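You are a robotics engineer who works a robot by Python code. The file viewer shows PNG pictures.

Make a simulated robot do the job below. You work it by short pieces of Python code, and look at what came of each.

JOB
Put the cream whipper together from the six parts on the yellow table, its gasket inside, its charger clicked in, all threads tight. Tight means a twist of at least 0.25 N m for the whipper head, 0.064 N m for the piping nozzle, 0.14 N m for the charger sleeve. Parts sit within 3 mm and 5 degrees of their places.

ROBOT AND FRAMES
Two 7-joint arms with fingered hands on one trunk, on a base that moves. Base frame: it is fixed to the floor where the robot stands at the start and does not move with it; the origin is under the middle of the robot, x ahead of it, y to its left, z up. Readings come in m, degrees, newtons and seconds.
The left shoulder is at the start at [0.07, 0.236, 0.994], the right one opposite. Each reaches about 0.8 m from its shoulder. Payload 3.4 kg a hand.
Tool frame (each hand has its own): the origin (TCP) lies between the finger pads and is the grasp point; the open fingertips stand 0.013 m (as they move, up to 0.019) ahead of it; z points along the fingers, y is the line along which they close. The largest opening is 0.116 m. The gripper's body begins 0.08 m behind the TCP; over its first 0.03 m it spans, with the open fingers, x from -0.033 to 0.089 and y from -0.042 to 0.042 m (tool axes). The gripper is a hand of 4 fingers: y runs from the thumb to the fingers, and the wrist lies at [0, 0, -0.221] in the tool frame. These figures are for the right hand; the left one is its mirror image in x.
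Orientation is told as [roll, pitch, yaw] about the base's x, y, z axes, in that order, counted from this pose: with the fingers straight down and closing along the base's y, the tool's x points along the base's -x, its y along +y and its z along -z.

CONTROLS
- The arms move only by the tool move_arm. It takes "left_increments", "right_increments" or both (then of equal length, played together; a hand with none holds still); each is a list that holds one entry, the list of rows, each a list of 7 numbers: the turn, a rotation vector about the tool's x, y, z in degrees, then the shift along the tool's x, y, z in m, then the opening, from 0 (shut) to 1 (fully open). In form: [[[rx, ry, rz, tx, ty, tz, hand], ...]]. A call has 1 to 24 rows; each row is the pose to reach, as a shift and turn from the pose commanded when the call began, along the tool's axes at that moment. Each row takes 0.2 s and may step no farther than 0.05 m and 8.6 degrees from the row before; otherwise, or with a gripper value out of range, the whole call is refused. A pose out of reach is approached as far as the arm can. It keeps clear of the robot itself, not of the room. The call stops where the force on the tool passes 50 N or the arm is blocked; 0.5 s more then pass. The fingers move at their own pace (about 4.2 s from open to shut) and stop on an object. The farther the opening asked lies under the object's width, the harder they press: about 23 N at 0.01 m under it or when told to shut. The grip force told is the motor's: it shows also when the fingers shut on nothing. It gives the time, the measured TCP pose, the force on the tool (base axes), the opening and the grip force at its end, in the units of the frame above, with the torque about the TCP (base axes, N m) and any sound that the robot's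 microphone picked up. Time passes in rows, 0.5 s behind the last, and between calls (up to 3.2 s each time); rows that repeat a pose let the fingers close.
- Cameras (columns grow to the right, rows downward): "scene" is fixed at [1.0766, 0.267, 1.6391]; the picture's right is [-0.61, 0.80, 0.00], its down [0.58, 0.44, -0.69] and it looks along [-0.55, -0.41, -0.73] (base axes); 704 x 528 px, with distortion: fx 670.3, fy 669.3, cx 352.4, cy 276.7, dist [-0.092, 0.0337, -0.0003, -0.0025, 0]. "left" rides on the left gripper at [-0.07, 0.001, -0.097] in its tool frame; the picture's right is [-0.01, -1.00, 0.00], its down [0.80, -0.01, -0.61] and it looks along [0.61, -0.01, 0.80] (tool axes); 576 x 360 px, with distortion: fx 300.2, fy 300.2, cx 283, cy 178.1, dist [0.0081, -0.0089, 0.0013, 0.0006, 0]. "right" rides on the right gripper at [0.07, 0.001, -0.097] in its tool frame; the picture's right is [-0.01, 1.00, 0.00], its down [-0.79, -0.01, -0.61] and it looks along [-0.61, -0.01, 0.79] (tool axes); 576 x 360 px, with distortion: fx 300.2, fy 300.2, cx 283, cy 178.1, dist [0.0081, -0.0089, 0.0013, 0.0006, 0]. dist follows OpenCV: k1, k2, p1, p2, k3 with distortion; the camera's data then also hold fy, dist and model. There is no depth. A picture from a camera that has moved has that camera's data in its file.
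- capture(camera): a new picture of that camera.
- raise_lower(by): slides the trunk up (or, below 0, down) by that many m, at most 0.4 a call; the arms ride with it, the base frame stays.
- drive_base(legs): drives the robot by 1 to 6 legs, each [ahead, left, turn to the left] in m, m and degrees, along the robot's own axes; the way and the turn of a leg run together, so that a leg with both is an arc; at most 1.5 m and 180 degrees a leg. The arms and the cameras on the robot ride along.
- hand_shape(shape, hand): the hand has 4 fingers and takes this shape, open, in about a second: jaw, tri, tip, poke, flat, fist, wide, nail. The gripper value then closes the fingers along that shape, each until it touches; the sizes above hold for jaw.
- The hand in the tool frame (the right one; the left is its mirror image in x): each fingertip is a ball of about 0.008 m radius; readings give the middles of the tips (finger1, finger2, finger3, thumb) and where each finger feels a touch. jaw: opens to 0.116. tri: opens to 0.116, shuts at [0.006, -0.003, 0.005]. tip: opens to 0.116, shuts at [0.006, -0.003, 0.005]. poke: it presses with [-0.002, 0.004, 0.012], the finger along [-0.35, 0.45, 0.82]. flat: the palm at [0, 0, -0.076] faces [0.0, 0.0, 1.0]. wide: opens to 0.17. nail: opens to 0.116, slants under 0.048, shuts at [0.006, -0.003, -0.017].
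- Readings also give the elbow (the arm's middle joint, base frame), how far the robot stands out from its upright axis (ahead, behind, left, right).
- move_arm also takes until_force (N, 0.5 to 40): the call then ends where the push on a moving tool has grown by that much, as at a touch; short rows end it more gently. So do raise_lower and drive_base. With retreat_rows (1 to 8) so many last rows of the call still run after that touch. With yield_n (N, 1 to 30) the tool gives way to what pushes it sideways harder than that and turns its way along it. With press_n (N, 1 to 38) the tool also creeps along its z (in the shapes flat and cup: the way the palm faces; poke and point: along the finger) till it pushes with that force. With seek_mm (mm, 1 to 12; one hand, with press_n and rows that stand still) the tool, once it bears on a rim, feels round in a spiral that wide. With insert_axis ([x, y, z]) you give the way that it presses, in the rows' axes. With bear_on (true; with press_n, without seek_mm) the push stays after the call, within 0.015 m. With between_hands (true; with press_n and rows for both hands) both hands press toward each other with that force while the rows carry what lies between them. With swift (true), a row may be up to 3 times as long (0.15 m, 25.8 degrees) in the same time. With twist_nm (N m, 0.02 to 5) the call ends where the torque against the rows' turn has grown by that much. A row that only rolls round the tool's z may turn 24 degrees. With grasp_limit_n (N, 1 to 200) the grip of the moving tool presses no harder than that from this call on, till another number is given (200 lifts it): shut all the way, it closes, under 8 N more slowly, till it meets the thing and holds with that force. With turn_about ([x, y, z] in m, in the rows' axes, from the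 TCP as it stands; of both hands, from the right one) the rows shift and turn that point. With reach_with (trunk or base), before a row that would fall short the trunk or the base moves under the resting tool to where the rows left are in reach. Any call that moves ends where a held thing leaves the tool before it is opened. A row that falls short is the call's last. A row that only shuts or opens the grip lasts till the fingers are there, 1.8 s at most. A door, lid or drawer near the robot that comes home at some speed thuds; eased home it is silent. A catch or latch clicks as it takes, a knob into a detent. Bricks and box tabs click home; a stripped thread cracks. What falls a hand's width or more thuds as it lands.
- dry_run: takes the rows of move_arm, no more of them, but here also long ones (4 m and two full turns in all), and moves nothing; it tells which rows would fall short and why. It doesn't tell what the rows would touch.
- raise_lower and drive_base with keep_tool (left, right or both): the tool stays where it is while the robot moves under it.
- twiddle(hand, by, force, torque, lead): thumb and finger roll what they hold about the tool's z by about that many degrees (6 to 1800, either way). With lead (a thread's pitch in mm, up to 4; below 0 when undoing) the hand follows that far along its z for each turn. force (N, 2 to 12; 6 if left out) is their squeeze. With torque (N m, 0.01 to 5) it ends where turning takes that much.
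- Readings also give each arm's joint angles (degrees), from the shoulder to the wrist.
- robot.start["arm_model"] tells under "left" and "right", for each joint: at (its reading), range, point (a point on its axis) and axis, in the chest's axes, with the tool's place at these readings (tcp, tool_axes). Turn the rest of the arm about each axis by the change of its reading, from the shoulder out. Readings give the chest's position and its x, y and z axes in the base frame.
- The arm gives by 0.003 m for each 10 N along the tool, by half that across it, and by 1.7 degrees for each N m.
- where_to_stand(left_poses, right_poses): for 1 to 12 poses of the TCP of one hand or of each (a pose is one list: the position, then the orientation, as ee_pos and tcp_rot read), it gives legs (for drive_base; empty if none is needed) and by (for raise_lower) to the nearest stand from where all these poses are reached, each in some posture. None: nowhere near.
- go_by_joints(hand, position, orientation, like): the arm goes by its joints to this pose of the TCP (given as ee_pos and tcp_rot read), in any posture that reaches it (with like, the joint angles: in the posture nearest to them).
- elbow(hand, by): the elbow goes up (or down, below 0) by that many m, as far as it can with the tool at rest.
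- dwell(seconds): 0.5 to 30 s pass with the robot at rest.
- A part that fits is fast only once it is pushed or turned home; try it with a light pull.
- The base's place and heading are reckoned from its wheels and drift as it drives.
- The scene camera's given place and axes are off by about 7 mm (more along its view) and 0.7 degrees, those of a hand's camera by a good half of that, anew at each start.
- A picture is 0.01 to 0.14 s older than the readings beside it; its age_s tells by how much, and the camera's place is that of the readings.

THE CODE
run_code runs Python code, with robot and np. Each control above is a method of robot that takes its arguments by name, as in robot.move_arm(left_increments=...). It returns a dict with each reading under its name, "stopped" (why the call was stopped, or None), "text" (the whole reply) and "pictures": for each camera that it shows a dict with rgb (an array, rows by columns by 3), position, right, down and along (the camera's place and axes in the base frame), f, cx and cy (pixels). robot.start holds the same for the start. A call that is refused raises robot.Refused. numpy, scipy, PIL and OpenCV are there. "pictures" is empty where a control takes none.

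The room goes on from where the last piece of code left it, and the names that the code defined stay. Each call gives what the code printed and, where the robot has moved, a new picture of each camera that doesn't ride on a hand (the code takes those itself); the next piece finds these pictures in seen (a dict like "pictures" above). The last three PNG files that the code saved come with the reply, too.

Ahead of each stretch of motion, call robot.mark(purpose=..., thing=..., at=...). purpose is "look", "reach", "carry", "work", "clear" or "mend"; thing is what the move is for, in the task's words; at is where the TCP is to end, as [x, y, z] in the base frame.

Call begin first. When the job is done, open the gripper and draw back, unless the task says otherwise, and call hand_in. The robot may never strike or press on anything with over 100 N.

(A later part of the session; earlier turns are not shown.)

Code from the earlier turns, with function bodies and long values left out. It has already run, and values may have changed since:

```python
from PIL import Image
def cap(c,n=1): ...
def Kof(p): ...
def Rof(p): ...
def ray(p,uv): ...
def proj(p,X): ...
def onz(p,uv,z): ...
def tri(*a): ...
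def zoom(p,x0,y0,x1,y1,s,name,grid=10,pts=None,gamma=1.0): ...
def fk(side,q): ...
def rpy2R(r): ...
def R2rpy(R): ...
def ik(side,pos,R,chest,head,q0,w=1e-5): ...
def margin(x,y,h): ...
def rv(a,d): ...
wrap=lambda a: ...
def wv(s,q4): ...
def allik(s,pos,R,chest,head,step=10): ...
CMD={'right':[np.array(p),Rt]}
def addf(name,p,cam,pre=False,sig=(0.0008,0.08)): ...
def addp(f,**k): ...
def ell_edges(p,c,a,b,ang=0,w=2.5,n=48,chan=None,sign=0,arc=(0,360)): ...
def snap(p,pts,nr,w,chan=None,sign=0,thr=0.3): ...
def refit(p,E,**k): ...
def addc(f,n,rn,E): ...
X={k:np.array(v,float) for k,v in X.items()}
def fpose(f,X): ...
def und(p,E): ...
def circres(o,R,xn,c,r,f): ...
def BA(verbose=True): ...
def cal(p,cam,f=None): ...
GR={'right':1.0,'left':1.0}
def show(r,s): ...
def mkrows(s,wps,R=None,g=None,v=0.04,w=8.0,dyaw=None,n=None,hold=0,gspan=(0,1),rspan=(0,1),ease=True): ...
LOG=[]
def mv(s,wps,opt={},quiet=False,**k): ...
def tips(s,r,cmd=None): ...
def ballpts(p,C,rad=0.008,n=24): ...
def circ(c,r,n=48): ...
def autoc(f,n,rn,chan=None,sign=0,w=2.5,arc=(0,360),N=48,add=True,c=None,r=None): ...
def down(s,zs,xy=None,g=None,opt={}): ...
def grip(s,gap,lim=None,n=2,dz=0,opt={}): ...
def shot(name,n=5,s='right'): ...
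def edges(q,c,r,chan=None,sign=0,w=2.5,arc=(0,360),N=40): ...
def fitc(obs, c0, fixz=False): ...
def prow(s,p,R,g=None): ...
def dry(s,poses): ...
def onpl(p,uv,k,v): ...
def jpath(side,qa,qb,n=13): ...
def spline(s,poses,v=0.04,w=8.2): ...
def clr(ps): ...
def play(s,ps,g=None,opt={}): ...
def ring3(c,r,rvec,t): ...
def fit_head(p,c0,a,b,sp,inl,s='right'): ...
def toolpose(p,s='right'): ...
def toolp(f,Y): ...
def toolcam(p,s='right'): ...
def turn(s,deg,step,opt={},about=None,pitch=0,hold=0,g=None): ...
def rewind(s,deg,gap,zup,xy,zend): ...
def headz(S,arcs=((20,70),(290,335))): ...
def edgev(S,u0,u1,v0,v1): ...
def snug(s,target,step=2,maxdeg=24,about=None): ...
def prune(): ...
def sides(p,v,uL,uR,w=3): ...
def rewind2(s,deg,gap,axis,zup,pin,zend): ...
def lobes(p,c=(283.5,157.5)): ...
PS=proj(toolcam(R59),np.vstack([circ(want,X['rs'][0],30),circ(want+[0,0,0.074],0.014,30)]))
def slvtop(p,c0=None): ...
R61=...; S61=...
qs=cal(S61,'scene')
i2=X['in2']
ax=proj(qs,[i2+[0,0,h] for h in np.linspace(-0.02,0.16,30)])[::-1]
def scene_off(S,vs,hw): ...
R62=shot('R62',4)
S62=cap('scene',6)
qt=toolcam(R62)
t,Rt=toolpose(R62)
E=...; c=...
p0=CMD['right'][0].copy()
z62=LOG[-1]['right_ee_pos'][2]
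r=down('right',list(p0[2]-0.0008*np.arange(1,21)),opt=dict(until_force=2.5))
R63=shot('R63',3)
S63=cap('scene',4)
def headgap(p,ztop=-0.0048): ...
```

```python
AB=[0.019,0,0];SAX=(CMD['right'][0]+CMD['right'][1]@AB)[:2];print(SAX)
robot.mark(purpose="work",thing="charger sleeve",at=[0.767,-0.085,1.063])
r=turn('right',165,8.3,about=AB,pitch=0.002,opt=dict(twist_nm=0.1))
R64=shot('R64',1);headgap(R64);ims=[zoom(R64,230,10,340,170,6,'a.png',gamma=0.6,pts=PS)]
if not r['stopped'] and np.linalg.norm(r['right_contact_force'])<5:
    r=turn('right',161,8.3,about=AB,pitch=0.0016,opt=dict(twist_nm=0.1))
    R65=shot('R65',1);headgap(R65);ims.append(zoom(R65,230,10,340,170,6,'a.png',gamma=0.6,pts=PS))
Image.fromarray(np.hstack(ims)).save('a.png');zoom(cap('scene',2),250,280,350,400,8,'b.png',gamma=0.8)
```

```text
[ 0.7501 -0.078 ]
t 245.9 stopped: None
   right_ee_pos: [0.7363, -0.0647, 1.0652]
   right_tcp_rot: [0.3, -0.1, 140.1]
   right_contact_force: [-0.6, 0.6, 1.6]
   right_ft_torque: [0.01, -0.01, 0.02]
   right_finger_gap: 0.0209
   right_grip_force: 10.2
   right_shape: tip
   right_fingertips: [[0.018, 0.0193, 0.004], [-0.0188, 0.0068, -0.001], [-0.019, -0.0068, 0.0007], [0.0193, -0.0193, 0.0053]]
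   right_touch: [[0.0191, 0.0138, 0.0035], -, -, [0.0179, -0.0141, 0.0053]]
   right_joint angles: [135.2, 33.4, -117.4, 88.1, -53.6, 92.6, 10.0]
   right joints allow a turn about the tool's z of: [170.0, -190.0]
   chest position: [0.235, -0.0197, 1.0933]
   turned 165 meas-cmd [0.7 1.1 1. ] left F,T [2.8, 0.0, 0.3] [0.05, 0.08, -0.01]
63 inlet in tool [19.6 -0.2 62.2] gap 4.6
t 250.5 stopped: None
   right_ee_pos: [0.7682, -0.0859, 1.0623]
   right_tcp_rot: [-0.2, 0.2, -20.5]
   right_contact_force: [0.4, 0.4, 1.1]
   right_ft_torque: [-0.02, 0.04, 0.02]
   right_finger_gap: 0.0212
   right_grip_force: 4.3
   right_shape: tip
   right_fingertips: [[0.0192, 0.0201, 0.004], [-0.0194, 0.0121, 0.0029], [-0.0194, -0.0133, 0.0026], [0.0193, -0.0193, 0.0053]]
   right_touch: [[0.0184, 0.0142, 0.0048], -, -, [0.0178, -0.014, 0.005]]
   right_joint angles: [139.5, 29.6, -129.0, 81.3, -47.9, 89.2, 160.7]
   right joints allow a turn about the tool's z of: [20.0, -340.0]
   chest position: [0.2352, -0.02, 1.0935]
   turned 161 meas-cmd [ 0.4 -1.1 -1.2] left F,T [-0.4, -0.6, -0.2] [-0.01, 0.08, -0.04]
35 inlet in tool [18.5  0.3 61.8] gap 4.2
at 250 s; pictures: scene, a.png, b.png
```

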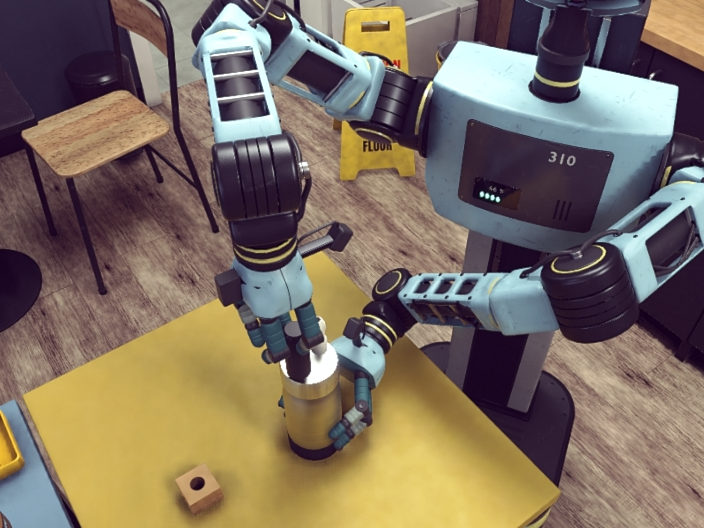

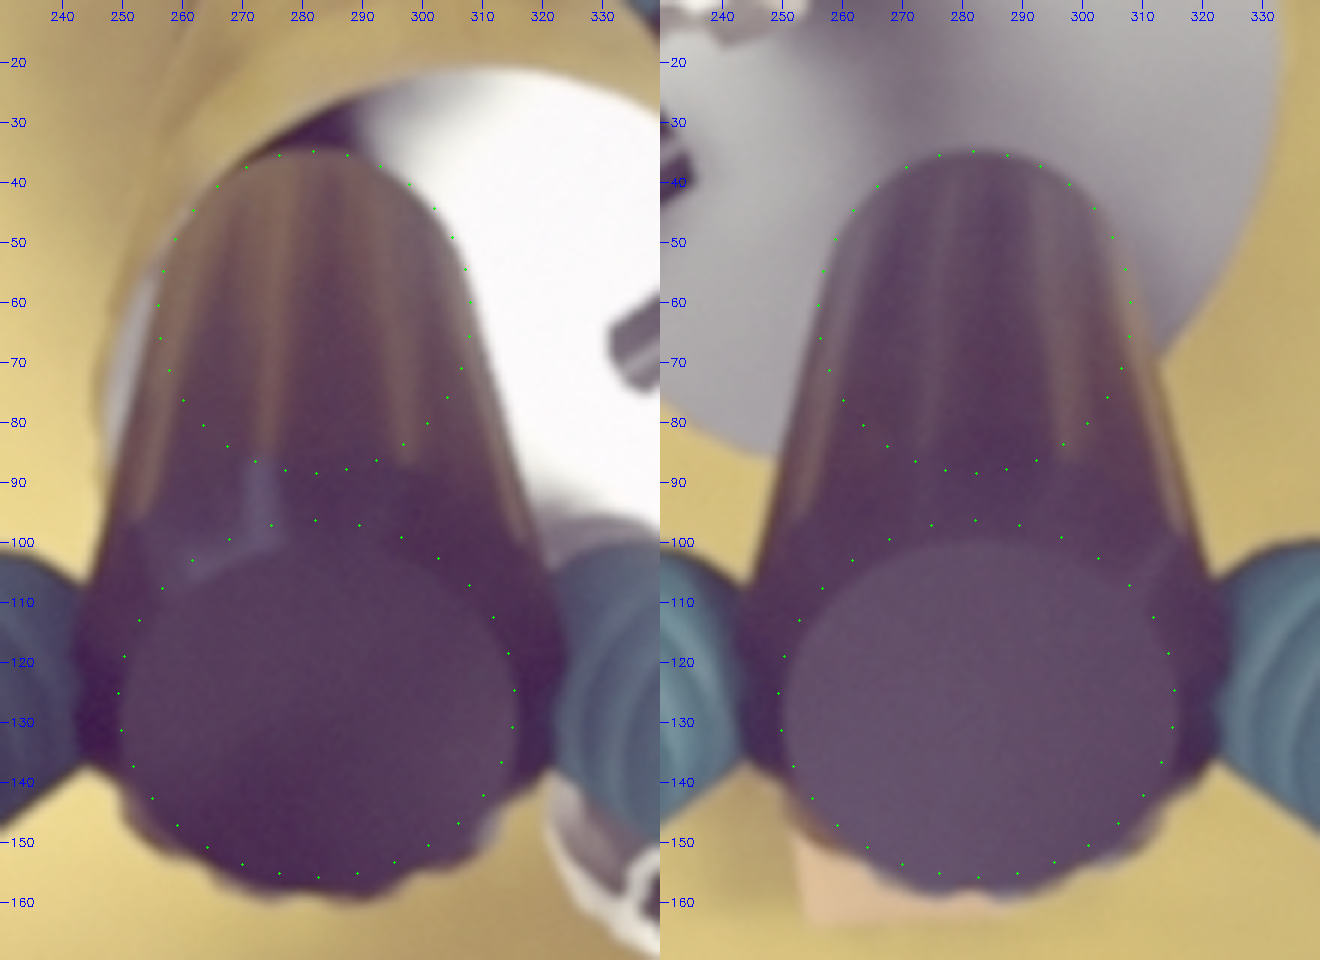

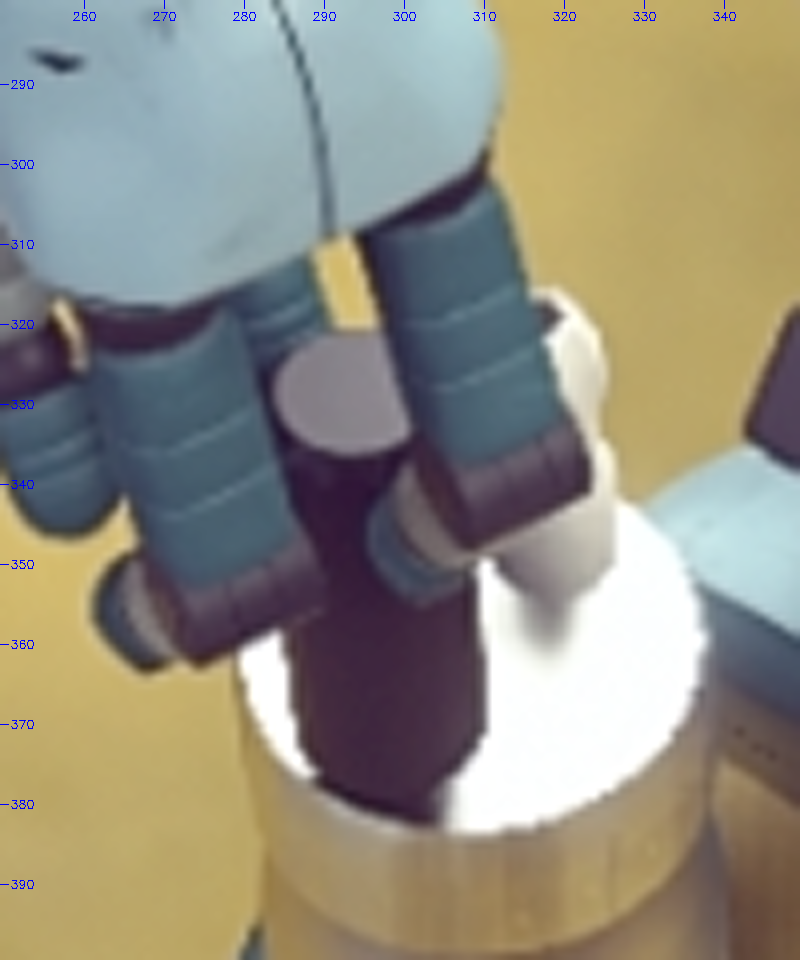

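```python
def slv_scene(S):
    q=cal(S,'scene');out=[]
    E=snap(S,np.array([[295.5,321.5],[296.5,321.8],[295.5,336.3],[296.5,336]]),np.array([[0,-1.],[0,-1],[0,1],[0,1]]),2.5,thr=0);return E[:,1].round(1)
zc=CMD['right'][0][2]+0.0003
robot.mark(purpose="reach",thing="charger sleeve",at=[0.761,-0.094,1.063])
r=rewind2('right',-328,0.042,SAX+[0.0002,0.0002],zc+0.005,AB,zc)
r=grip('right',0.0,lim=9,n=2)
R66=shot('R66',2);S66=cap('scene',3);headgap(R66);print(slv_scene(S63),slv_scene(S66));ims=[zoom(R66,230,10,340,170,5,'a.png',gamma=0.6,pts=PS)]
robot.mark(purpose="work",thing="charger sleeve",at=[0.767,-0.085,1.062])
r=turn('right',165,8.3,about=AB,pitch=0.0022,opt=dict(twist_nm=0.1))
R67=shot('R67',1);headgap(R67);ims.append(zoom(R67,230,10,340,170,5,'a.png',gamma=0.6,pts=PS))
if not r['stopped'] and np.linalg.norm(r['right_contact_force'])<5 and r['right_ft_torque'][2]<0.1:
    r=turn('right',163,7,about=AB,pitch=0.0015,opt=dict(twist_nm=0.1))
    R68=shot('R68',1);headgap(R68);ims.append(zoom(R68,230,10,340,170,5,'a.png',gamma=0.6,pts=PS))
Image.fromarray(np.hstack(ims)).save('a.png');S68=cap('scene',2);zoom(S68,250,280,350,400,8,'b.png',gamma=0.8);print(slv_scene(S68))
```

```text
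t 255.7 stopped: None
   right_ee_pos: [0.7612, -0.0924, 1.0621]
   right_tcp_rot: [0.0, 0.2, -52.7]
   right_contact_force: [-0.5, -0.5, -0.6]
   right_ft_torque: [-0.01, -0.01, -0.03]
   right_finger_gap: 0.0413
   right_grip_force: 0.1
   right_shape: tip
   right_fingertips: [[0.0187, 0.0287, 0.0048], [-0.0194, 0.0292, 0.0052], [-0.0188, -0.0294, 0.0053], [0.0188, -0.0285, 0.0048]]
   right_joint angles: [113.1, 39.8, -88.3, 84.4, -73.3, 107.6, -156.0]
   right joints allow a turn about the tool's z of: [340.0, -10.0]
   chest position: [0.2376, -0.0211, 1.0945]
t 258.7 stopped: None
   right_ee_pos: [0.7614, -0.0919, 1.0622]
   right_tcp_rot: [0.1, 0.1, -53.0]
   right_contact_force: [-0.5, -0.1, -0.1]
   right_mean force: [-0.17, -0.3, 0.08]
   right_ft_torque: [-0.05, -0.03, -0.05]
   right_finger_gap: 0.0184
   right_grip_force: 9.1
   right_shape: tip
   right_fingertips: [[0.0189, 0.0193, 0.0041], [-0.0195, 0.006, 0.0032], [-0.0187, -0.0058, 0.0043], [0.0187, -0.0213, 0.0048]]
   right_touch: [[0.0205, 0.0132, 0.0043], -, -, [0.0175, -0.0149, 0.0041]]
   right_joint angles: [113.2, 39.6, -88.4, 84.3, -73.4, 107.6, -155.8]
   right joints allow a turn about the tool's z of: [340.0, -10.0]
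   chest position: [0.2377, -0.0211, 1.0944]
39 inlet in tool [18.6 -0.9 61.2] gap 3.5
[319.3 335.1 334.8] [319.3 320.3 335.7]
t 263.2 stopped: None
   right_ee_pos: [0.7365, -0.0655, 1.0615]
   right_tcp_rot: [0.1, -0.2, 142.0]
   right_contact_force: [-1.4, -0.7, 0.0]
   right_ft_torque: [0.03, 0.04, 0.0]
   right_finger_gap: 0.0184
   right_grip_force: 9.2
   right_shape: tip
   right_fingertips: [[0.0189, 0.0193, 0.0041], [-0.0195, 0.006, 0.0032], [-0.0187, -0.0058, 0.0043], [0.0181, -0.0208, 0.0042]]
   right_touch: [[0.0192, 0.0131, 0.0041], -, -, [0.0183, -0.0155, 0.0032]]
   right_joint angles: [126.1, 36.6, -104.8, 88.5, -61.6, 98.4, 12.0]
   right joints allow a turn about the tool's z of: [180.0, -190.0]
   chest position: [0.235, -0.0202, 1.0946]
   turned 165 meas-cmd [ 1.2  0.6 -1.3] left F,T [0.6, 0.4, 0.1] [-0.01, 0.13, -0.04]
41 inlet in tool [19.7 -0.6 58.7] gap 1.1
t 269.3 stopped: None
   right_ee_pos: [0.7683, -0.0837, 1.061]
   right_tcp_rot: [0.0, 0.2, -20.8]
   right_contact_force: [-1.2, 0.7, -0.1]
   right_ft_torque: [-0.03, -0.07, -0.01]
   right_finger_gap: 0.0185
   right_grip_force: 9.1
   right_shape: tip
   right_fingertips: [[0.0189, 0.0193, 0.0041], [-0.0195, 0.006, 0.0032], [-0.0187, -0.0058, 0.0043], [0.0181, -0.0208, 0.0042]]
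   right_touch: [[0.0183, 0.0126, 0.0047], -, -, [0.0168, -0.0146, 0.0038]]
   right_joint angles: [139.4, 29.8, -129.0, 81.7, -48.0, 88.9, 161.1]
   right joints allow a turn about the tool's z of: [20.0, -340.0]
   chest position: [0.2353, -0.0203, 1.0949]
   turned 163 meas-cmd [ 0.3  0.9 -1.1] left F,T [0.6, 0.0, -0.7] [0.0, 0.0, -0.09]
61 inlet in tool [19.  -0.8 59.4] gap 1.7
[321.5 337.1 336.7]
at 269 s; pictures: scene, a.png, b.png
```

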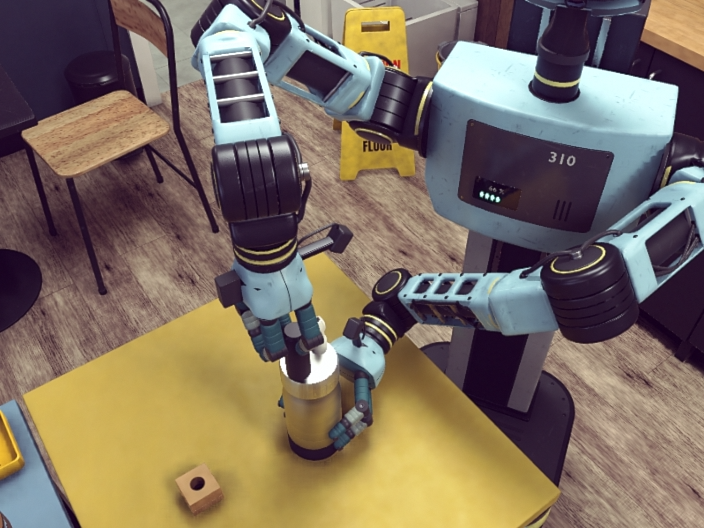

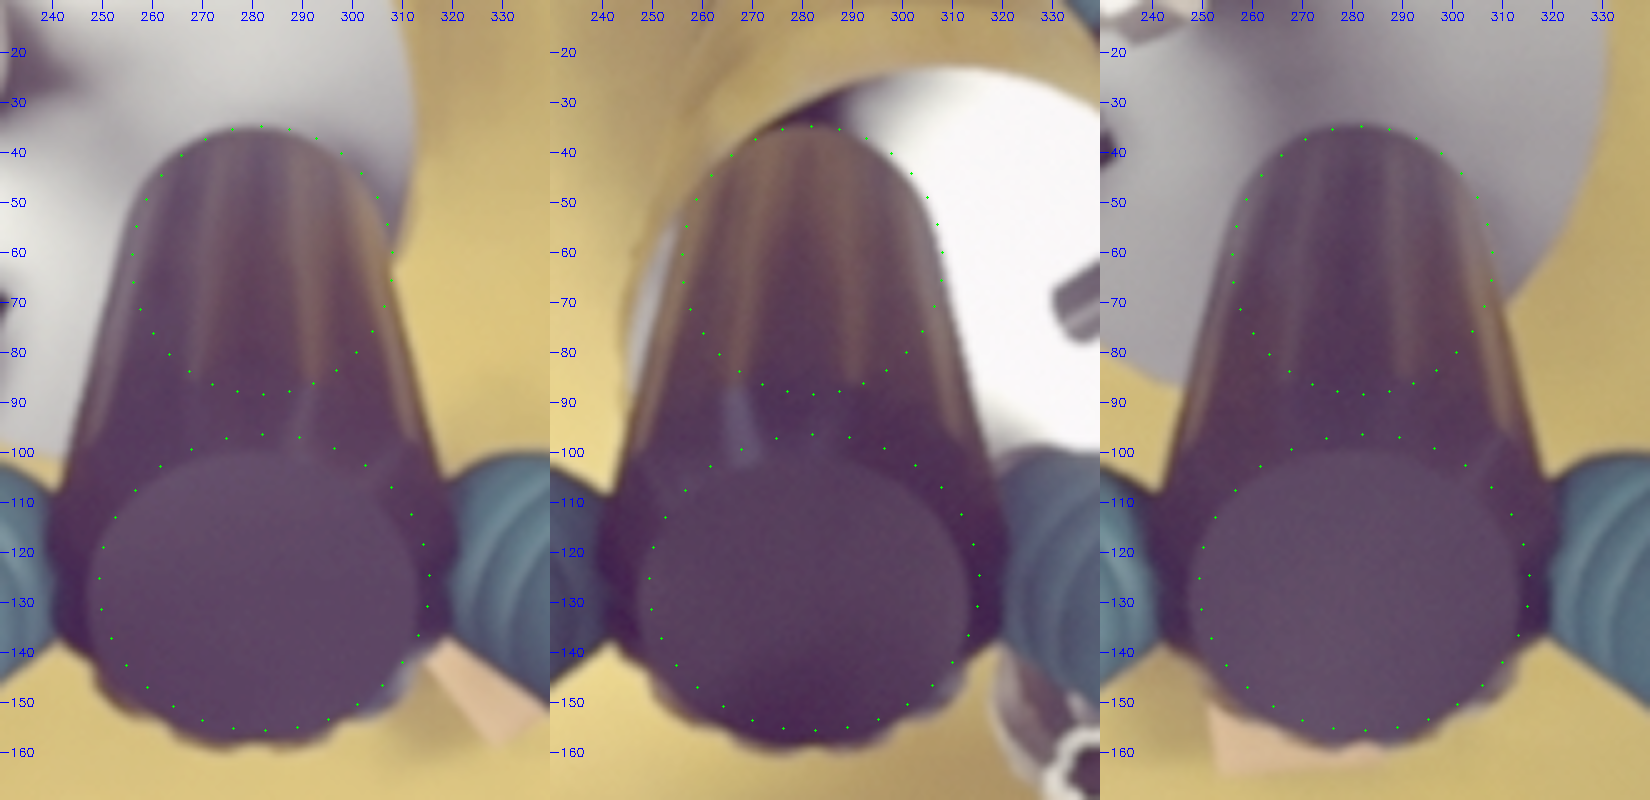

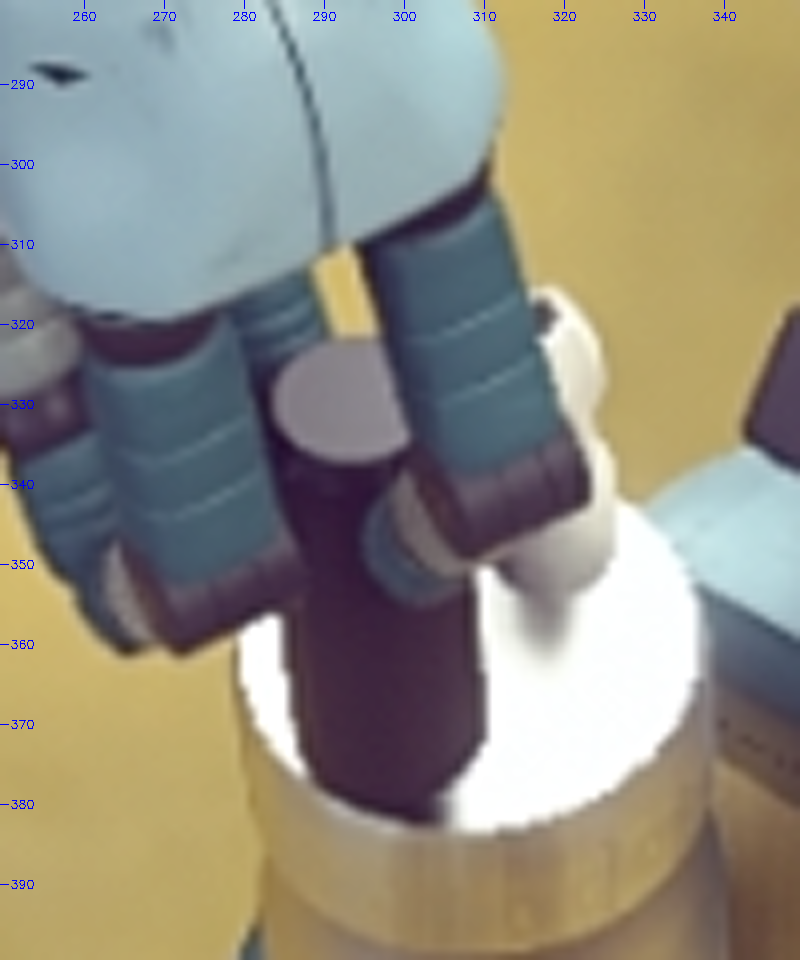

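```python
import inspect
zc=CMD['right'][0][2]+0.0003
robot.mark(purpose="reach",thing="charger sleeve",at=[0.761,-0.094,1.062])
r=rewind2('right',-328,0.042,SAX,zc+0.005,AB,zc)
if not r['stopped']:
    r=grip('right',0.0,lim=10,n=2)
    robot.mark(purpose="work",thing="charger sleeve",at=[0.745,-0.06,1.061])
    r=turn('right',144,6,about=AB,pitch=0.0017,opt=dict(twist_nm=0.1))
```

```text
t 275.5 stopped: None
   right_ee_pos: [0.7611, -0.0937, 1.063]
   right_tcp_rot: [-0.3, 0.2, -52.9]
   right_contact_force: [0.2, -0.1, 0.3]
   right_ft_torque: [-0.01, -0.02, -0.01]
   right_finger_gap: 0.0426
   right_grip_force: 0.1
   right_shape: tip
   right_fingertips: [[0.0189, 0.0284, 0.0052], [-0.0183, 0.0283, 0.005], [-0.0186, -0.029, 0.0053], [0.0186, -0.0289, 0.0041]]
   right_joint angles: [113.0, 39.7, -88.2, 84.5, -73.3, 107.8, -155.7]
   right joints allow a turn about the tool's z of: [340.0, -10.0]
   chest position: [0.2347, -0.0199, 1.0955]
t 277.8 stopped: None
   right_ee_pos: [0.7612, -0.0937, 1.0625]
   right_tcp_rot: [-0.3, 0.2, -52.9]
   right_contact_force: [0.8, 0.7, 0.3]
   right_mean force: [-0.07, 0.02, 0.28]
   right_ft_torque: [0.0, -0.02, -0.04]
   right_finger_gap: 0.0181
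   right_grip_force: 9.2
   right_shape: tip
   right_fingertips: [[0.0189, 0.0192, 0.0045], [-0.0193, 0.0064, 0.0031], [-0.0196, -0.0056, 0.0047], [0.0185, -0.0194, 0.0039]]
   right_touch: [[0.0184, 0.0147, 0.004], -, -, [0.0179, -0.0151, 0.0034]]
   right_joint angles: [112.9, 39.7, -88.3, 84.6, -73.4, 107.8, -155.6]
   right joints allow a turn about the tool's z of: [340.0, -10.0]
   chest position: [0.2348, -0.0199, 1.0955]
t 283.1 stopped: None
   right_ee_pos: [0.7323, -0.0722, 1.0604]
   right_tcp_rot: [-0.1, -0.4, 163.1]
   right_contact_force: [-0.6, 0.3, 0.5]
   right_ft_torque: [-0.03, -0.02, 0.03]
   right_finger_gap: 0.0179
   right_grip_force: 10.5
   right_shape: tip
   right_fingertips: [[0.0189, 0.0192, 0.0045], [-0.0193, 0.0064, 0.0031], [-0.0196, -0.0056, 0.0047], [0.0185, -0.0194, 0.0039]]
   right_touch: [[0.0185, 0.0137, 0.0041], -, -, [0.0173, -0.015, 0.0049]]
   right_joint angles: [123.5, 38.6, -100.8, 90.2, -63.8, 100.3, -7.8]
   right joints allow a turn about the tool's z of: [200.0, -170.0]
   chest position: [0.2345, -0.0201, 1.0933]
   turned 144 meas-cmd [ 0.4  0.2 -1.3] left F,T [0.6, 0.2, 0.3] [0.01, 0.08, -0.02]
at 283 s; pictures: scene
```

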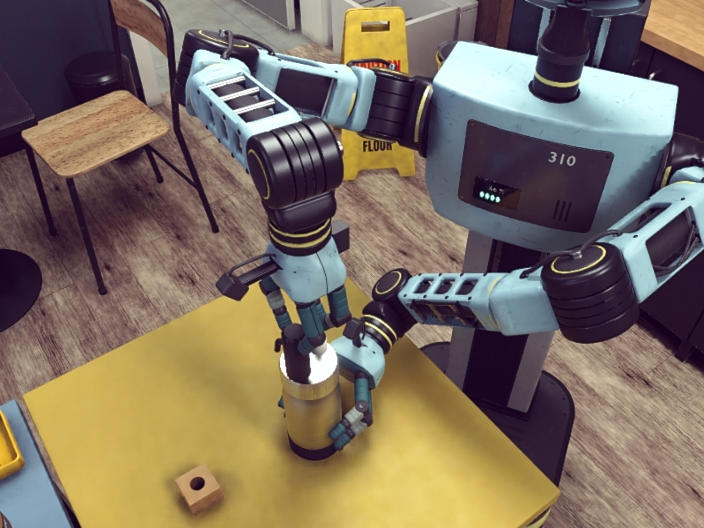

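```python
robot.mark(purpose="work",thing="charger sleeve",at=[0.767,-0.085,1.06])
r=turn('right',92,4.6,about=AB,pitch=0.0017,opt=dict(twist_nm=0.1))
if not r['stopped'] and r['right_ft_torque'][2]<0.08:
    r=turn('right',92,4.6,about=AB,pitch=0.0017,opt=dict(twist_nm=0.1))
```

```text
t 287.4 stopped: None
   right_ee_pos: [0.7564, -0.0602, 1.0596]
   right_tcp_rot: [0.2, 0.2, 71.2]
   right_contact_force: [-0.6, 0.5, -0.6]
   right_ft_torque: [0.02, 0.0, 0.03]
   right_finger_gap: 0.0181
   right_grip_force: 10.1
   right_shape: tip
   right_fingertips: [[0.0189, 0.0192, 0.0045], [-0.0193, 0.0064, 0.0031], [-0.0196, -0.0056, 0.0047], [0.0185, -0.0194, 0.0039]]
   right_touch: [[0.0192, 0.0139, 0.0037], -, -, [0.0177, -0.0154, 0.0044]]
   right_joint angles: [129.6, 31.7, -112.7, 82.2, -57.5, 95.0, 77.6]
   right joints allow a turn about the tool's z of: [110.0, -250.0]
   chest position: [0.2347, -0.0199, 1.0932]
   turned 92 meas-cmd [ 0.1 -0.2 -1.7] left F,T [0.9, -0.5, 1.1] [0.07, 0.04, -0.06]
t 292.0 stopped: None
   right_ee_pos: [0.7671, -0.084, 1.0607]
   right_tcp_rot: [-0.1, 0.0, -20.9]
   right_contact_force: [-0.8, 0.9, 0.1]
   right_ft_torque: [0.0, 0.0, 0.02]
   right_finger_gap: 0.0181
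   right_grip_force: 10.2
   right_shape: tip
   right_fingertips: [[0.0189, 0.0192, 0.0045], [-0.0193, 0.0064, 0.0031], [-0.0196, -0.0056, 0.0047], [0.0185, -0.0194, 0.0039]]
   right_touch: [[0.0191, 0.0136, 0.004], -, -, [0.0186, -0.015, 0.0045]]
   right_joint angles: [138.8, 30.3, -128.1, 82.1, -49.0, 89.1, 161.8]
   right joints allow a turn about the tool's z of: [20.0, -340.0]
   chest position: [0.2359, -0.0199, 1.0942]
   turned 92 meas-cmd [-0.7  0.8 -0.1] left F,T [0.8, 0.1, 0.2] [0.06, 0.04, -0.05]
at 292 s; pictures: scene
```

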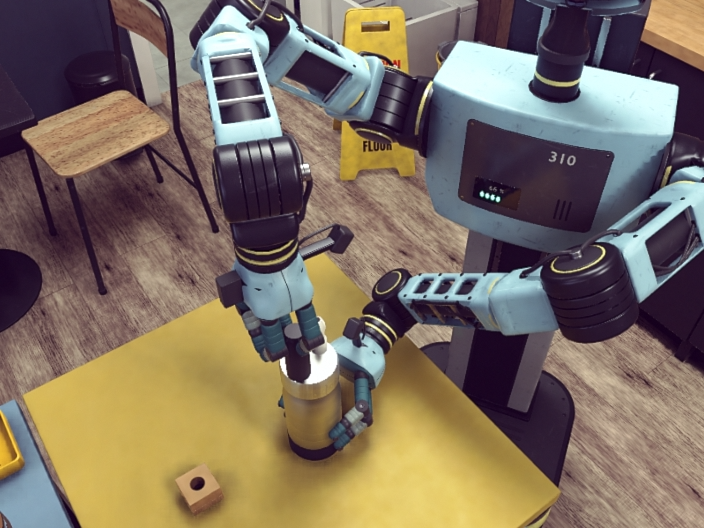

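```python
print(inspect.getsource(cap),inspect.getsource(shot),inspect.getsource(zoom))
S=cap('scene',8);H=cap('right',4)
zoom(S,265,310,345,400,10,'a.png',gamma=0.6)
zoom(H,0,0,576,360,2,'b.png',gamma=0.7)
L=cap('left',4);zoom(L,0,0,576,360,2,'c.png',gamma=0.7)
print(slv_scene(S))
```

```text
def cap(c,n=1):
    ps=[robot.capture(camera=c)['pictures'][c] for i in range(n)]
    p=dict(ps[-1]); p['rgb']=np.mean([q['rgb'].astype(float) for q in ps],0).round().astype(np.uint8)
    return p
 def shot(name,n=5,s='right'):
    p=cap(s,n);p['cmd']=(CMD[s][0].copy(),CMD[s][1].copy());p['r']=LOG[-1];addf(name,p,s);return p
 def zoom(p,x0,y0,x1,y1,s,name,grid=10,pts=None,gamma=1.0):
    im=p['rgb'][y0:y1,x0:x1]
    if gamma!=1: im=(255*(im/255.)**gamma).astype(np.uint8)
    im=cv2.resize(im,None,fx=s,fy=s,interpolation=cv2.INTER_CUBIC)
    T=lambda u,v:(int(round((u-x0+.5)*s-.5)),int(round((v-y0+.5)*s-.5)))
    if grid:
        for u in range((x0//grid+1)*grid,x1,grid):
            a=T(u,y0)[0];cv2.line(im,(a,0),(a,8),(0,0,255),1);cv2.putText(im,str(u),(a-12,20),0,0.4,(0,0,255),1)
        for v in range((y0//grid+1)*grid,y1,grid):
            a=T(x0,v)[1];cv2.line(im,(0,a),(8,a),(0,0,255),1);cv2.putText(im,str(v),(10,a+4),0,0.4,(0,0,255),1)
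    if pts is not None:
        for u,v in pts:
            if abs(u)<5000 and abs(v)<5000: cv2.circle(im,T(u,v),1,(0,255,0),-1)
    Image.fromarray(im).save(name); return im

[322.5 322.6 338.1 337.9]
at 292 s; pictures: a.png, b.png, c.png
```

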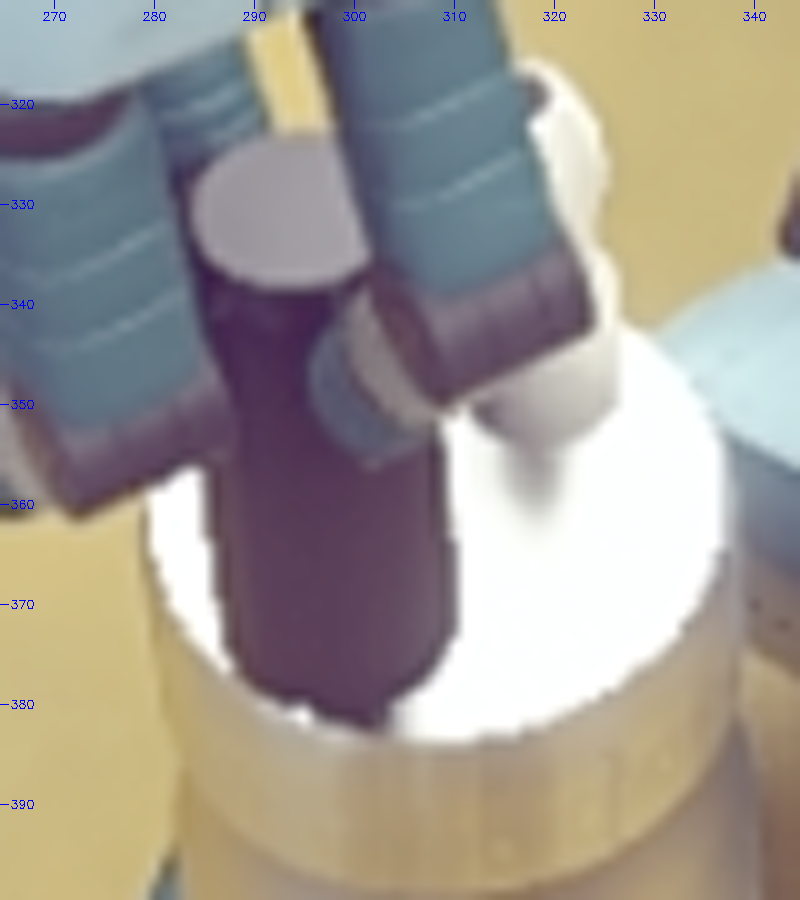

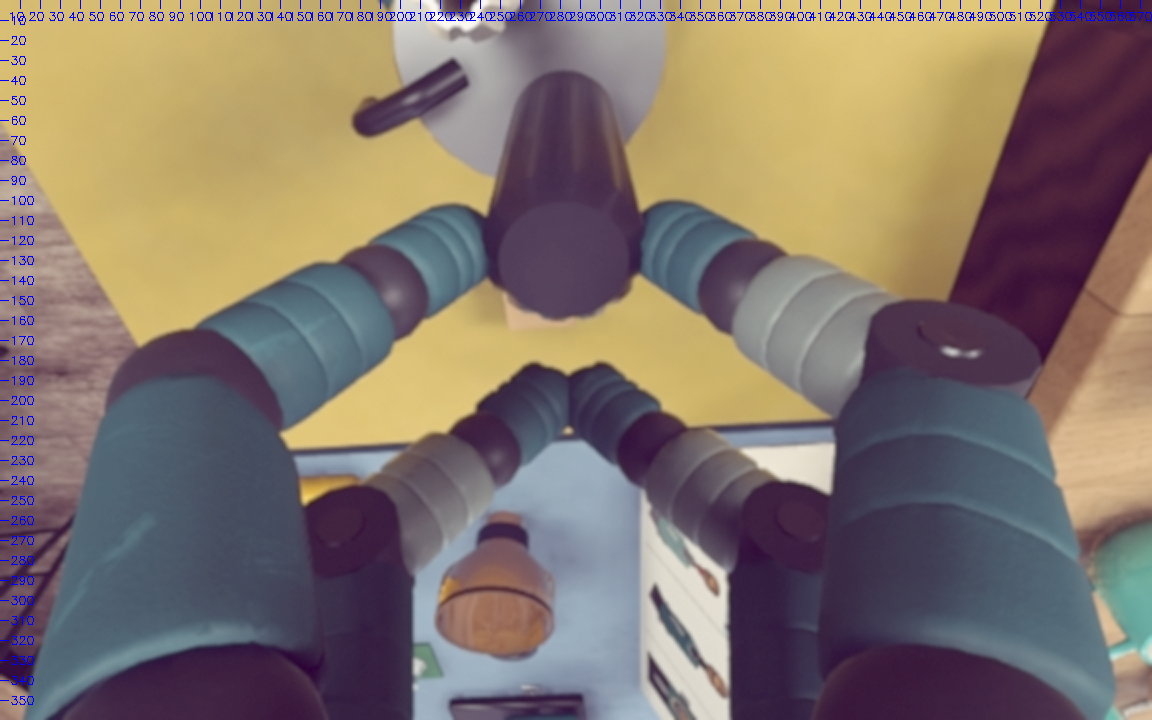

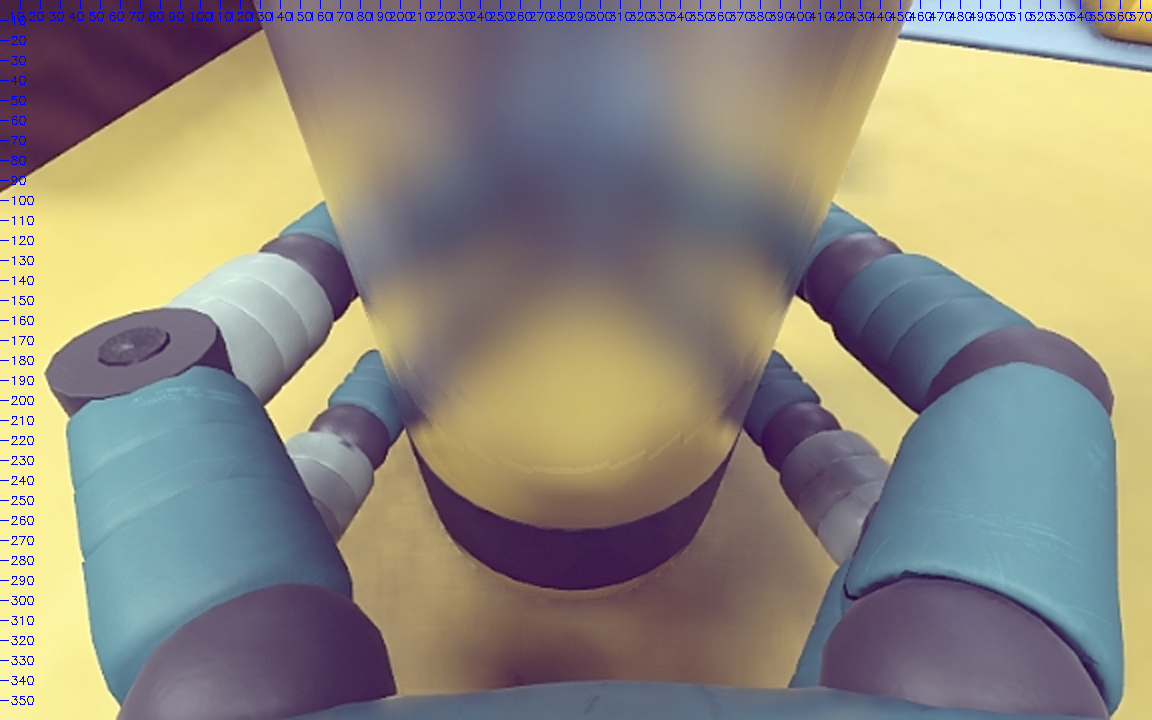

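```python
zc=CMD['right'][0][2]+0.0003
robot.mark(purpose="reach",thing="charger sleeve",at=[0.761,-0.094,1.061])
r=rewind2('right',-328,0.042,SAX,zc+0.005,AB,zc)
if not r['stopped']:
    r=grip('right',0.0,lim=10,n=2)
    H0=cap('right',4)
    robot.mark(purpose="work",thing="charger sleeve",at=[0.733,-0.08,1.06])
    r=turn('right',108,4.5,about=AB,pitch=0.0015,opt=dict(twist_nm=0.1))
    H1=cap('right',4)
    a=zoom(H0,230,20,340,170,5,'a.png',gamma=0.6);b=zoom(H1,230,20,340,170,5,'a.png',gamma=0.6)
    Image.fromarray(np.hstack([a,b])).save('a.png')
```

```text
t 297.2 stopped: None
   right_ee_pos: [0.7624, -0.0928, 1.0607]
   right_tcp_rot: [0.1, 0.3, -52.8]
   right_contact_force: [0.6, -0.5, 1.0]
   right_ft_torque: [-0.02, -0.04, 0.02]
   right_finger_gap: 0.0413
   right_grip_force: 0.0
   right_shape: tip
   right_fingertips: [[0.0192, 0.0288, 0.0047], [-0.0188, 0.0294, 0.0051], [-0.0187, -0.0287, 0.0039], [0.0189, -0.0292, 0.0049]]
   right_joint angles: [112.9, 39.7, -88.2, 84.4, -73.4, 107.6, -155.9]
   right joints allow a turn about the tool's z of: [340.0, -10.0]
   chest position: [0.2349, -0.0202, 1.0931]
t 299.5 stopped: None
   right_ee_pos: [0.7623, -0.0929, 1.0605]
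   right_tcp_rot: [0.0, 0.0, -52.9]
   right_contact_force: [-0.6, -0.9, -0.1]
   right_mean force: [-0.18, -0.28, 0.21]
   right_ft_torque: [-0.03, -0.03, 0.02]
   right_finger_gap: 0.0169
   right_grip_force: 10.2
   right_shape: tip
   right_fingertips: [[0.0188, 0.0191, 0.0028], [-0.0186, 0.0052, 0.0043], [-0.0192, -0.0064, 0.0038], [0.0185, -0.0208, 0.004]]
   right_touch: [[0.019, 0.0139, 0.0038], -, -, [0.018, -0.0153, 0.0039]]
   right_joint angles: [113.0, 39.7, -88.3, 84.5, -73.5, 107.6, -155.7]
   right joints allow a turn about the tool's z of: [340.0, -10.0]
   chest position: [0.2349, -0.0201, 1.093]
t 305.0 stopped: stopped in row 24 (right hand): the torque grew by the amount asked; the commanded pose is now the measured one
   right_ee_pos: [0.7315, -0.0849, 1.0611]
   right_tcp_rot: [-0.3, -0.3, -157.3]
   right_contact_force: [-0.3, -1.0, -0.2]
   right_ft_torque: [0.01, 0.02, 0.08]
   right_finger_gap: 0.0156
   right_grip_force: 9.7
   right_shape: tip
   right_fingertips: [[0.0188, 0.0191, 0.0028], [-0.0186, 0.0052, 0.0043], [-0.0192, -0.0064, 0.0038], [0.0182, -0.0197, 0.0059]]
   right_touch: [[0.0194, 0.0134, 0.0041], -, -, [0.0178, -0.0147, 0.0046]]
   right_joint angles: [120.2, 41.2, -96.3, 91.5, -66.5, 103.0, -47.2]
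   right joints allow a turn about the tool's z of: [240.0, -120.0]
   chest position: [0.2345, -0.0202, 1.0934]
   stopped in row 24 (right hand): the torque grew by the amount asked; the commanded pose is now the measured one
   turned 104.3 meas-cmd [-1.1  0.4  0.4] left F,T [-0.7, 0.4, -0.1] [0.02, 0.05, -0.01]
at 305 s; pictures: scene, a.png
```

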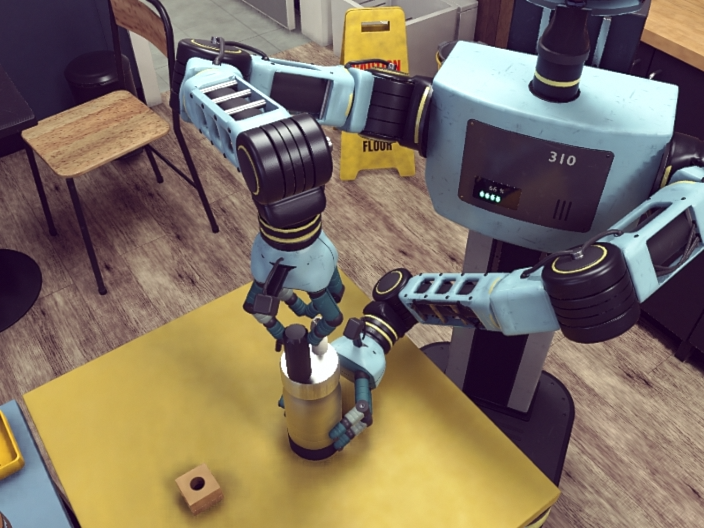

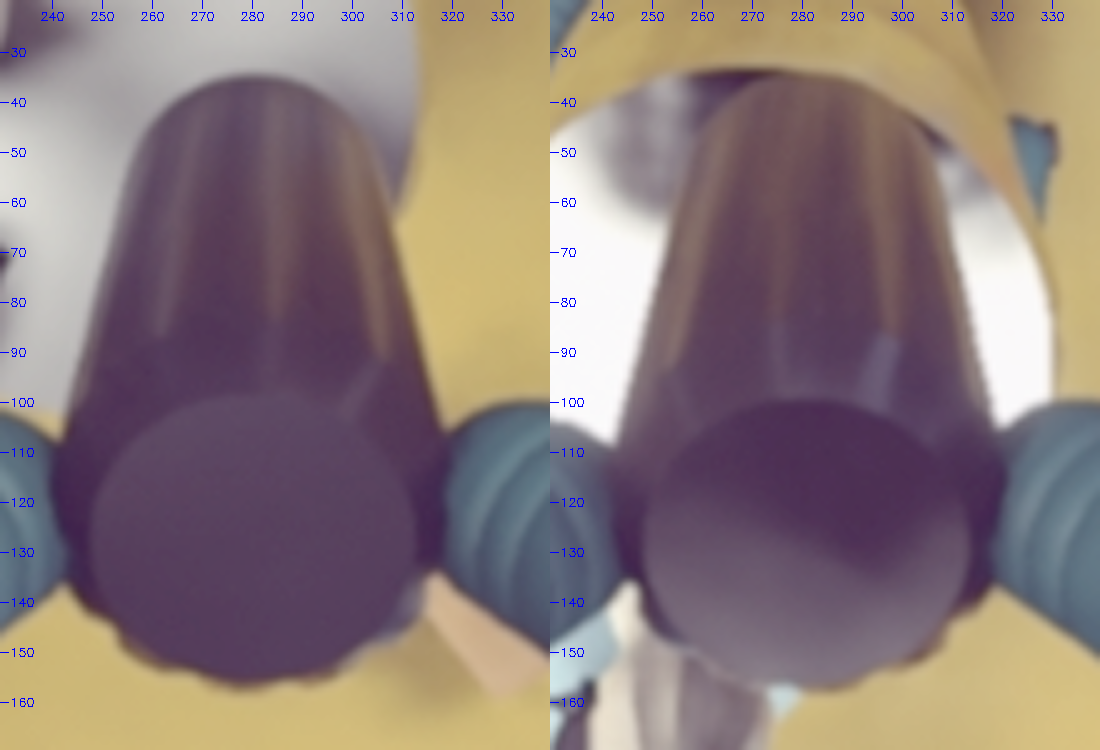

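```python
robot.mark(purpose="work",thing="charger sleeve",at=[0.731,-0.08,1.061])
def snug2(s,target,step,maxdeg,about,lim):
    tot=0;ab=np.array(about)
    while tot<maxdeg:
        rows=[[0,0,step*k/2,0,0,0,GR[s]] for k in (1,2)]
        r=robot.move_arm(**{s+'_increments':[rows]},turn_about=list(about),grasp_limit_n=lim);LOG.append(r);tot+=step
        p0,R0_=CMD[s];R1_=R0_@rv([0,0,1],step);CMD[s]=[p0+R0_@ab-R1_@ab,R1_]
        tz=r[s+'_ft_torque'][2]-np.cross(R1_@ab,r[s+'_contact_force'])[2]
        extra=[l for l in r['text'].split('\n') if 'sound' in l or 'heard' in l or 'crack' in l]
        print(tot,'yaw',r[s+'_tcp_rot'][2],'Tz',round(tz,3),'raw',r[s+'_ft_torque'][2],'left',r['left_ft_torque'][2],'F',r[s+'_contact_force'],r['left_contact_force'],r[s+'_grip_force'],r['stopped'],extra)
        if tz>=target or r['stopped'] or extra: break
    return r
r=snug2('right',0.22,3,15,AB,13)
H2=cap('right',4)
a=zoom(H1,230,20,340,170,5,'a.png',gamma=0.6);b=zoom(H2,230,20,340,170,5,'a.png',gamma=0.6)
Image.fromarray(np.hstack([a,b])).save('a.png')
```

```text
3 yaw -160.2 Tz 0.165 raw 0.17 left -0.08 F [0.1, 0.3, 1.1] [-0.9, 1.4, -0.5] 13.0 None []
6 yaw -163.0 Tz 0.168 raw 0.14 left -0.14 F [0.2, -1.5, 0.3] [0.3, -0.2, -0.4] 12.6 None []
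9 yaw -166.0 Tz 0.174 raw 0.16 left -0.17 F [-0.5, -0.9, -0.3] [-0.6, -0.1, 0.5] 12.8 None []
12 yaw -168.7 Tz 0.25 raw 0.23 left -0.19 F [-0.6, -1.2, -0.7] [0.3, 0.7, 0.1] 13.3 None []
at 309 s; pictures: scene, a.png
```

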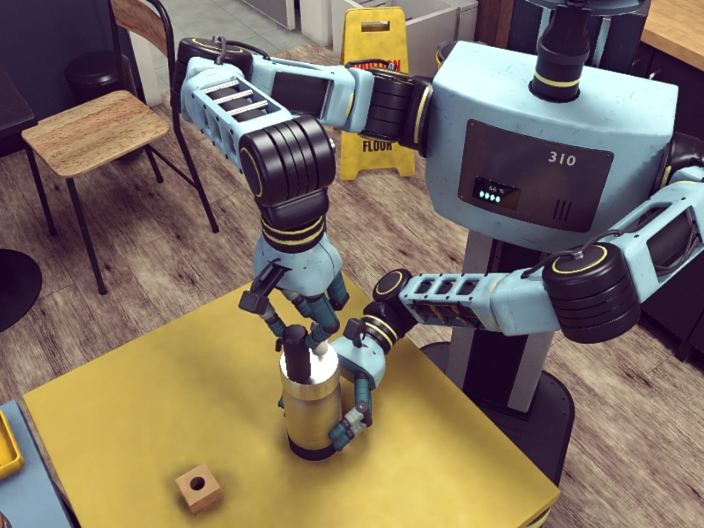

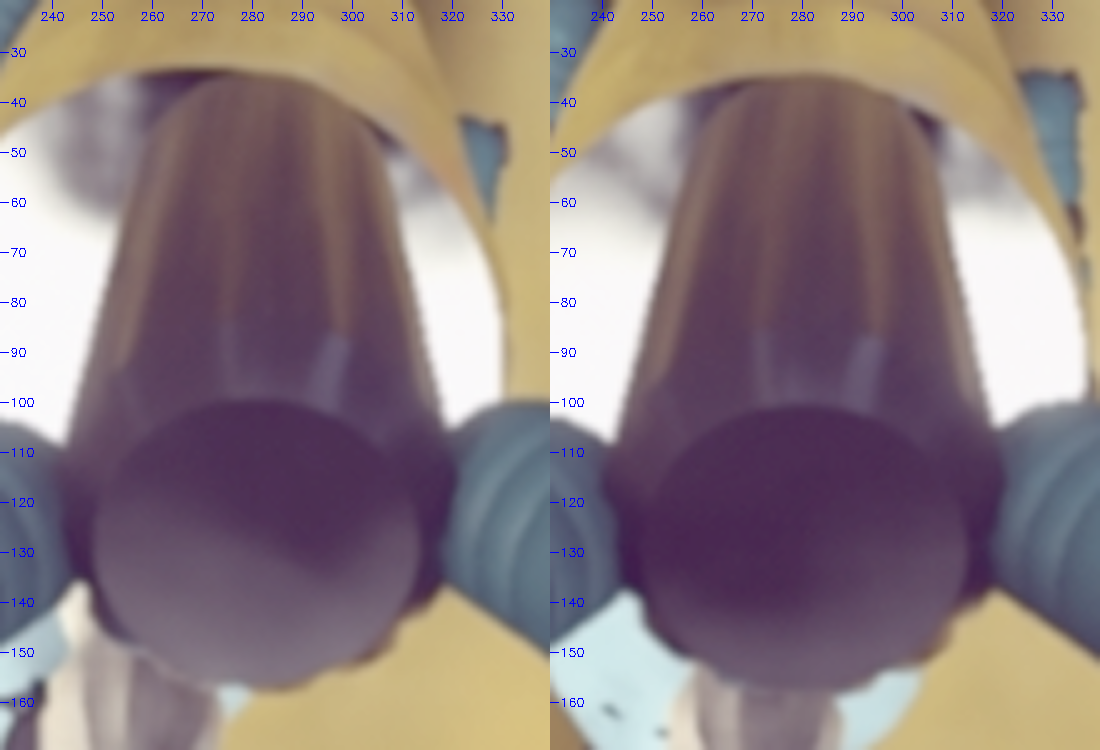

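```python
c=robot.capture(camera='scene');print([k for k in c.keys()]);print(c['text'][:600])
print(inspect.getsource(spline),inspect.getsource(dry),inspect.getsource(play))
print(LOG[-1]['text'])
```

```text
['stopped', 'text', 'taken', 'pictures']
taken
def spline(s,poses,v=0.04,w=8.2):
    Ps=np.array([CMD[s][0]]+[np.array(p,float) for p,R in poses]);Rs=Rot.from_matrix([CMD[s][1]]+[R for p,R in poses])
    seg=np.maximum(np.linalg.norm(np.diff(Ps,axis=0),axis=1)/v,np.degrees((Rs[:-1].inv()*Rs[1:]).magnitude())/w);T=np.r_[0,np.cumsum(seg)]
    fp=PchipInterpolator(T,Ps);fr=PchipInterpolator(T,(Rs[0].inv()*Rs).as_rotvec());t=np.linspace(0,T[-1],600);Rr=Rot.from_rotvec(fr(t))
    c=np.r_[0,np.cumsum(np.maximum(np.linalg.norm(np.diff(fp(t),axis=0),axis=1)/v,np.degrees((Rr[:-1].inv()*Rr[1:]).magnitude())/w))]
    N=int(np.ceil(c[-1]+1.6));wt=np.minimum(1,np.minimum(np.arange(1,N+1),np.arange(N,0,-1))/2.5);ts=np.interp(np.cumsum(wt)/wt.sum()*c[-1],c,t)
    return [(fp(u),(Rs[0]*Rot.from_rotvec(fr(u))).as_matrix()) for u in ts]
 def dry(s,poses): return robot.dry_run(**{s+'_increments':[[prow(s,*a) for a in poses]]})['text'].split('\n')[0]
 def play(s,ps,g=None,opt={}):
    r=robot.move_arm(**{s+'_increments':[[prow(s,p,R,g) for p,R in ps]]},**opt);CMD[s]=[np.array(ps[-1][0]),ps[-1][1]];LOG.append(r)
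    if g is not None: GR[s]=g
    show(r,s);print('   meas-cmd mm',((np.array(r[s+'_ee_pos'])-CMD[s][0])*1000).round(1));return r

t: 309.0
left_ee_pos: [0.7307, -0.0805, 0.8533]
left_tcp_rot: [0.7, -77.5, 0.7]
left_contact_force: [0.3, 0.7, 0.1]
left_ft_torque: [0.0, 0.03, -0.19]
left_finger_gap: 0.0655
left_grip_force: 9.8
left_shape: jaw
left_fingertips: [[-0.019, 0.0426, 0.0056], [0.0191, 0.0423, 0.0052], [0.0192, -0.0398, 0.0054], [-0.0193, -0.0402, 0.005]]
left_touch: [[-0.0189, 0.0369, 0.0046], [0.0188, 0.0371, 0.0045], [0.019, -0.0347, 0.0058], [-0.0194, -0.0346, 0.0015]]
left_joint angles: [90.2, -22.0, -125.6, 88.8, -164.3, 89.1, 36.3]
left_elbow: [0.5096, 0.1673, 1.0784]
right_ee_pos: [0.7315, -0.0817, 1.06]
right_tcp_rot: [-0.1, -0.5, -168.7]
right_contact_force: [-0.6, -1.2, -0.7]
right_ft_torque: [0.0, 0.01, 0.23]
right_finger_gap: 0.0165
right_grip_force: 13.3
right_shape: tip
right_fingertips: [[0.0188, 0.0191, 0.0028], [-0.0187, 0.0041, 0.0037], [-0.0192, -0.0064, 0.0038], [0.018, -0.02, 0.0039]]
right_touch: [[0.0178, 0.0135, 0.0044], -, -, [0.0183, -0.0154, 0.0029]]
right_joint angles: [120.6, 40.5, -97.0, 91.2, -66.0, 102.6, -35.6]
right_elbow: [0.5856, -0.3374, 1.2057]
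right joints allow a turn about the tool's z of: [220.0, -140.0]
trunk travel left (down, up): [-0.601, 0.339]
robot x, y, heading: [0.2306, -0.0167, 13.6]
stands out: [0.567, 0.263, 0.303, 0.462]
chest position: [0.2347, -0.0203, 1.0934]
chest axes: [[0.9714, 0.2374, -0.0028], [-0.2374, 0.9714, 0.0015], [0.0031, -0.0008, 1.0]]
at 309 s; pictures: none, as the robot has not moved
```

```python
pR,RR=CMD['right']
psR=spline('right',[(pR+[0,0,0.04],RR),(pR+[-0.01,-0.04,0.075],RR),((0.68,-0.24,1.14),RR)])
print(len(psR),dry('right',psR));print(np.array([p for p,R in psR]).round(3))
pL,RL=CMD['left']
psL=spline('left',[((0.673,-0.083,0.875),rpy2R([0,-78,3])),((0.65,-0.07,0.945),rpy2R([0,-82,-4])),((0.66,0.10,1.02),rpy2R([0,-85,0]))],v=0.03)
print(len(psL),dry('left',psL));print(np.array([p for p,R in psL]).round(3))
```

```text
8 every row is in reach
[[ 0.731 -0.082  1.075]
 [ 0.731 -0.082  1.102]
 [ 0.726 -0.103  1.128]
 [ 0.717 -0.135  1.137]
 [ 0.707 -0.168  1.139]
 [ 0.695 -0.201  1.14 ]
 [ 0.685 -0.227  1.14 ]
 [ 0.68  -0.24   1.14 ]]
13 every row is in reach
[[ 0.716 -0.082  0.854]
 [ 0.694 -0.083  0.861]
 [ 0.671 -0.083  0.878]
 [ 0.659 -0.08   0.904]
 [ 0.652 -0.074  0.932]
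 [ 0.65  -0.062  0.958]
 [ 0.65  -0.042  0.978]
 [ 0.651 -0.017  0.993]
 [ 0.652  0.009  1.005]
 [ 0.654  0.037  1.013]
 [ 0.656  0.066  1.018]
 [ 0.659  0.088  1.02 ]
 [ 0.66   0.1    1.02 ]]
at 309 s; pictures: scene
```

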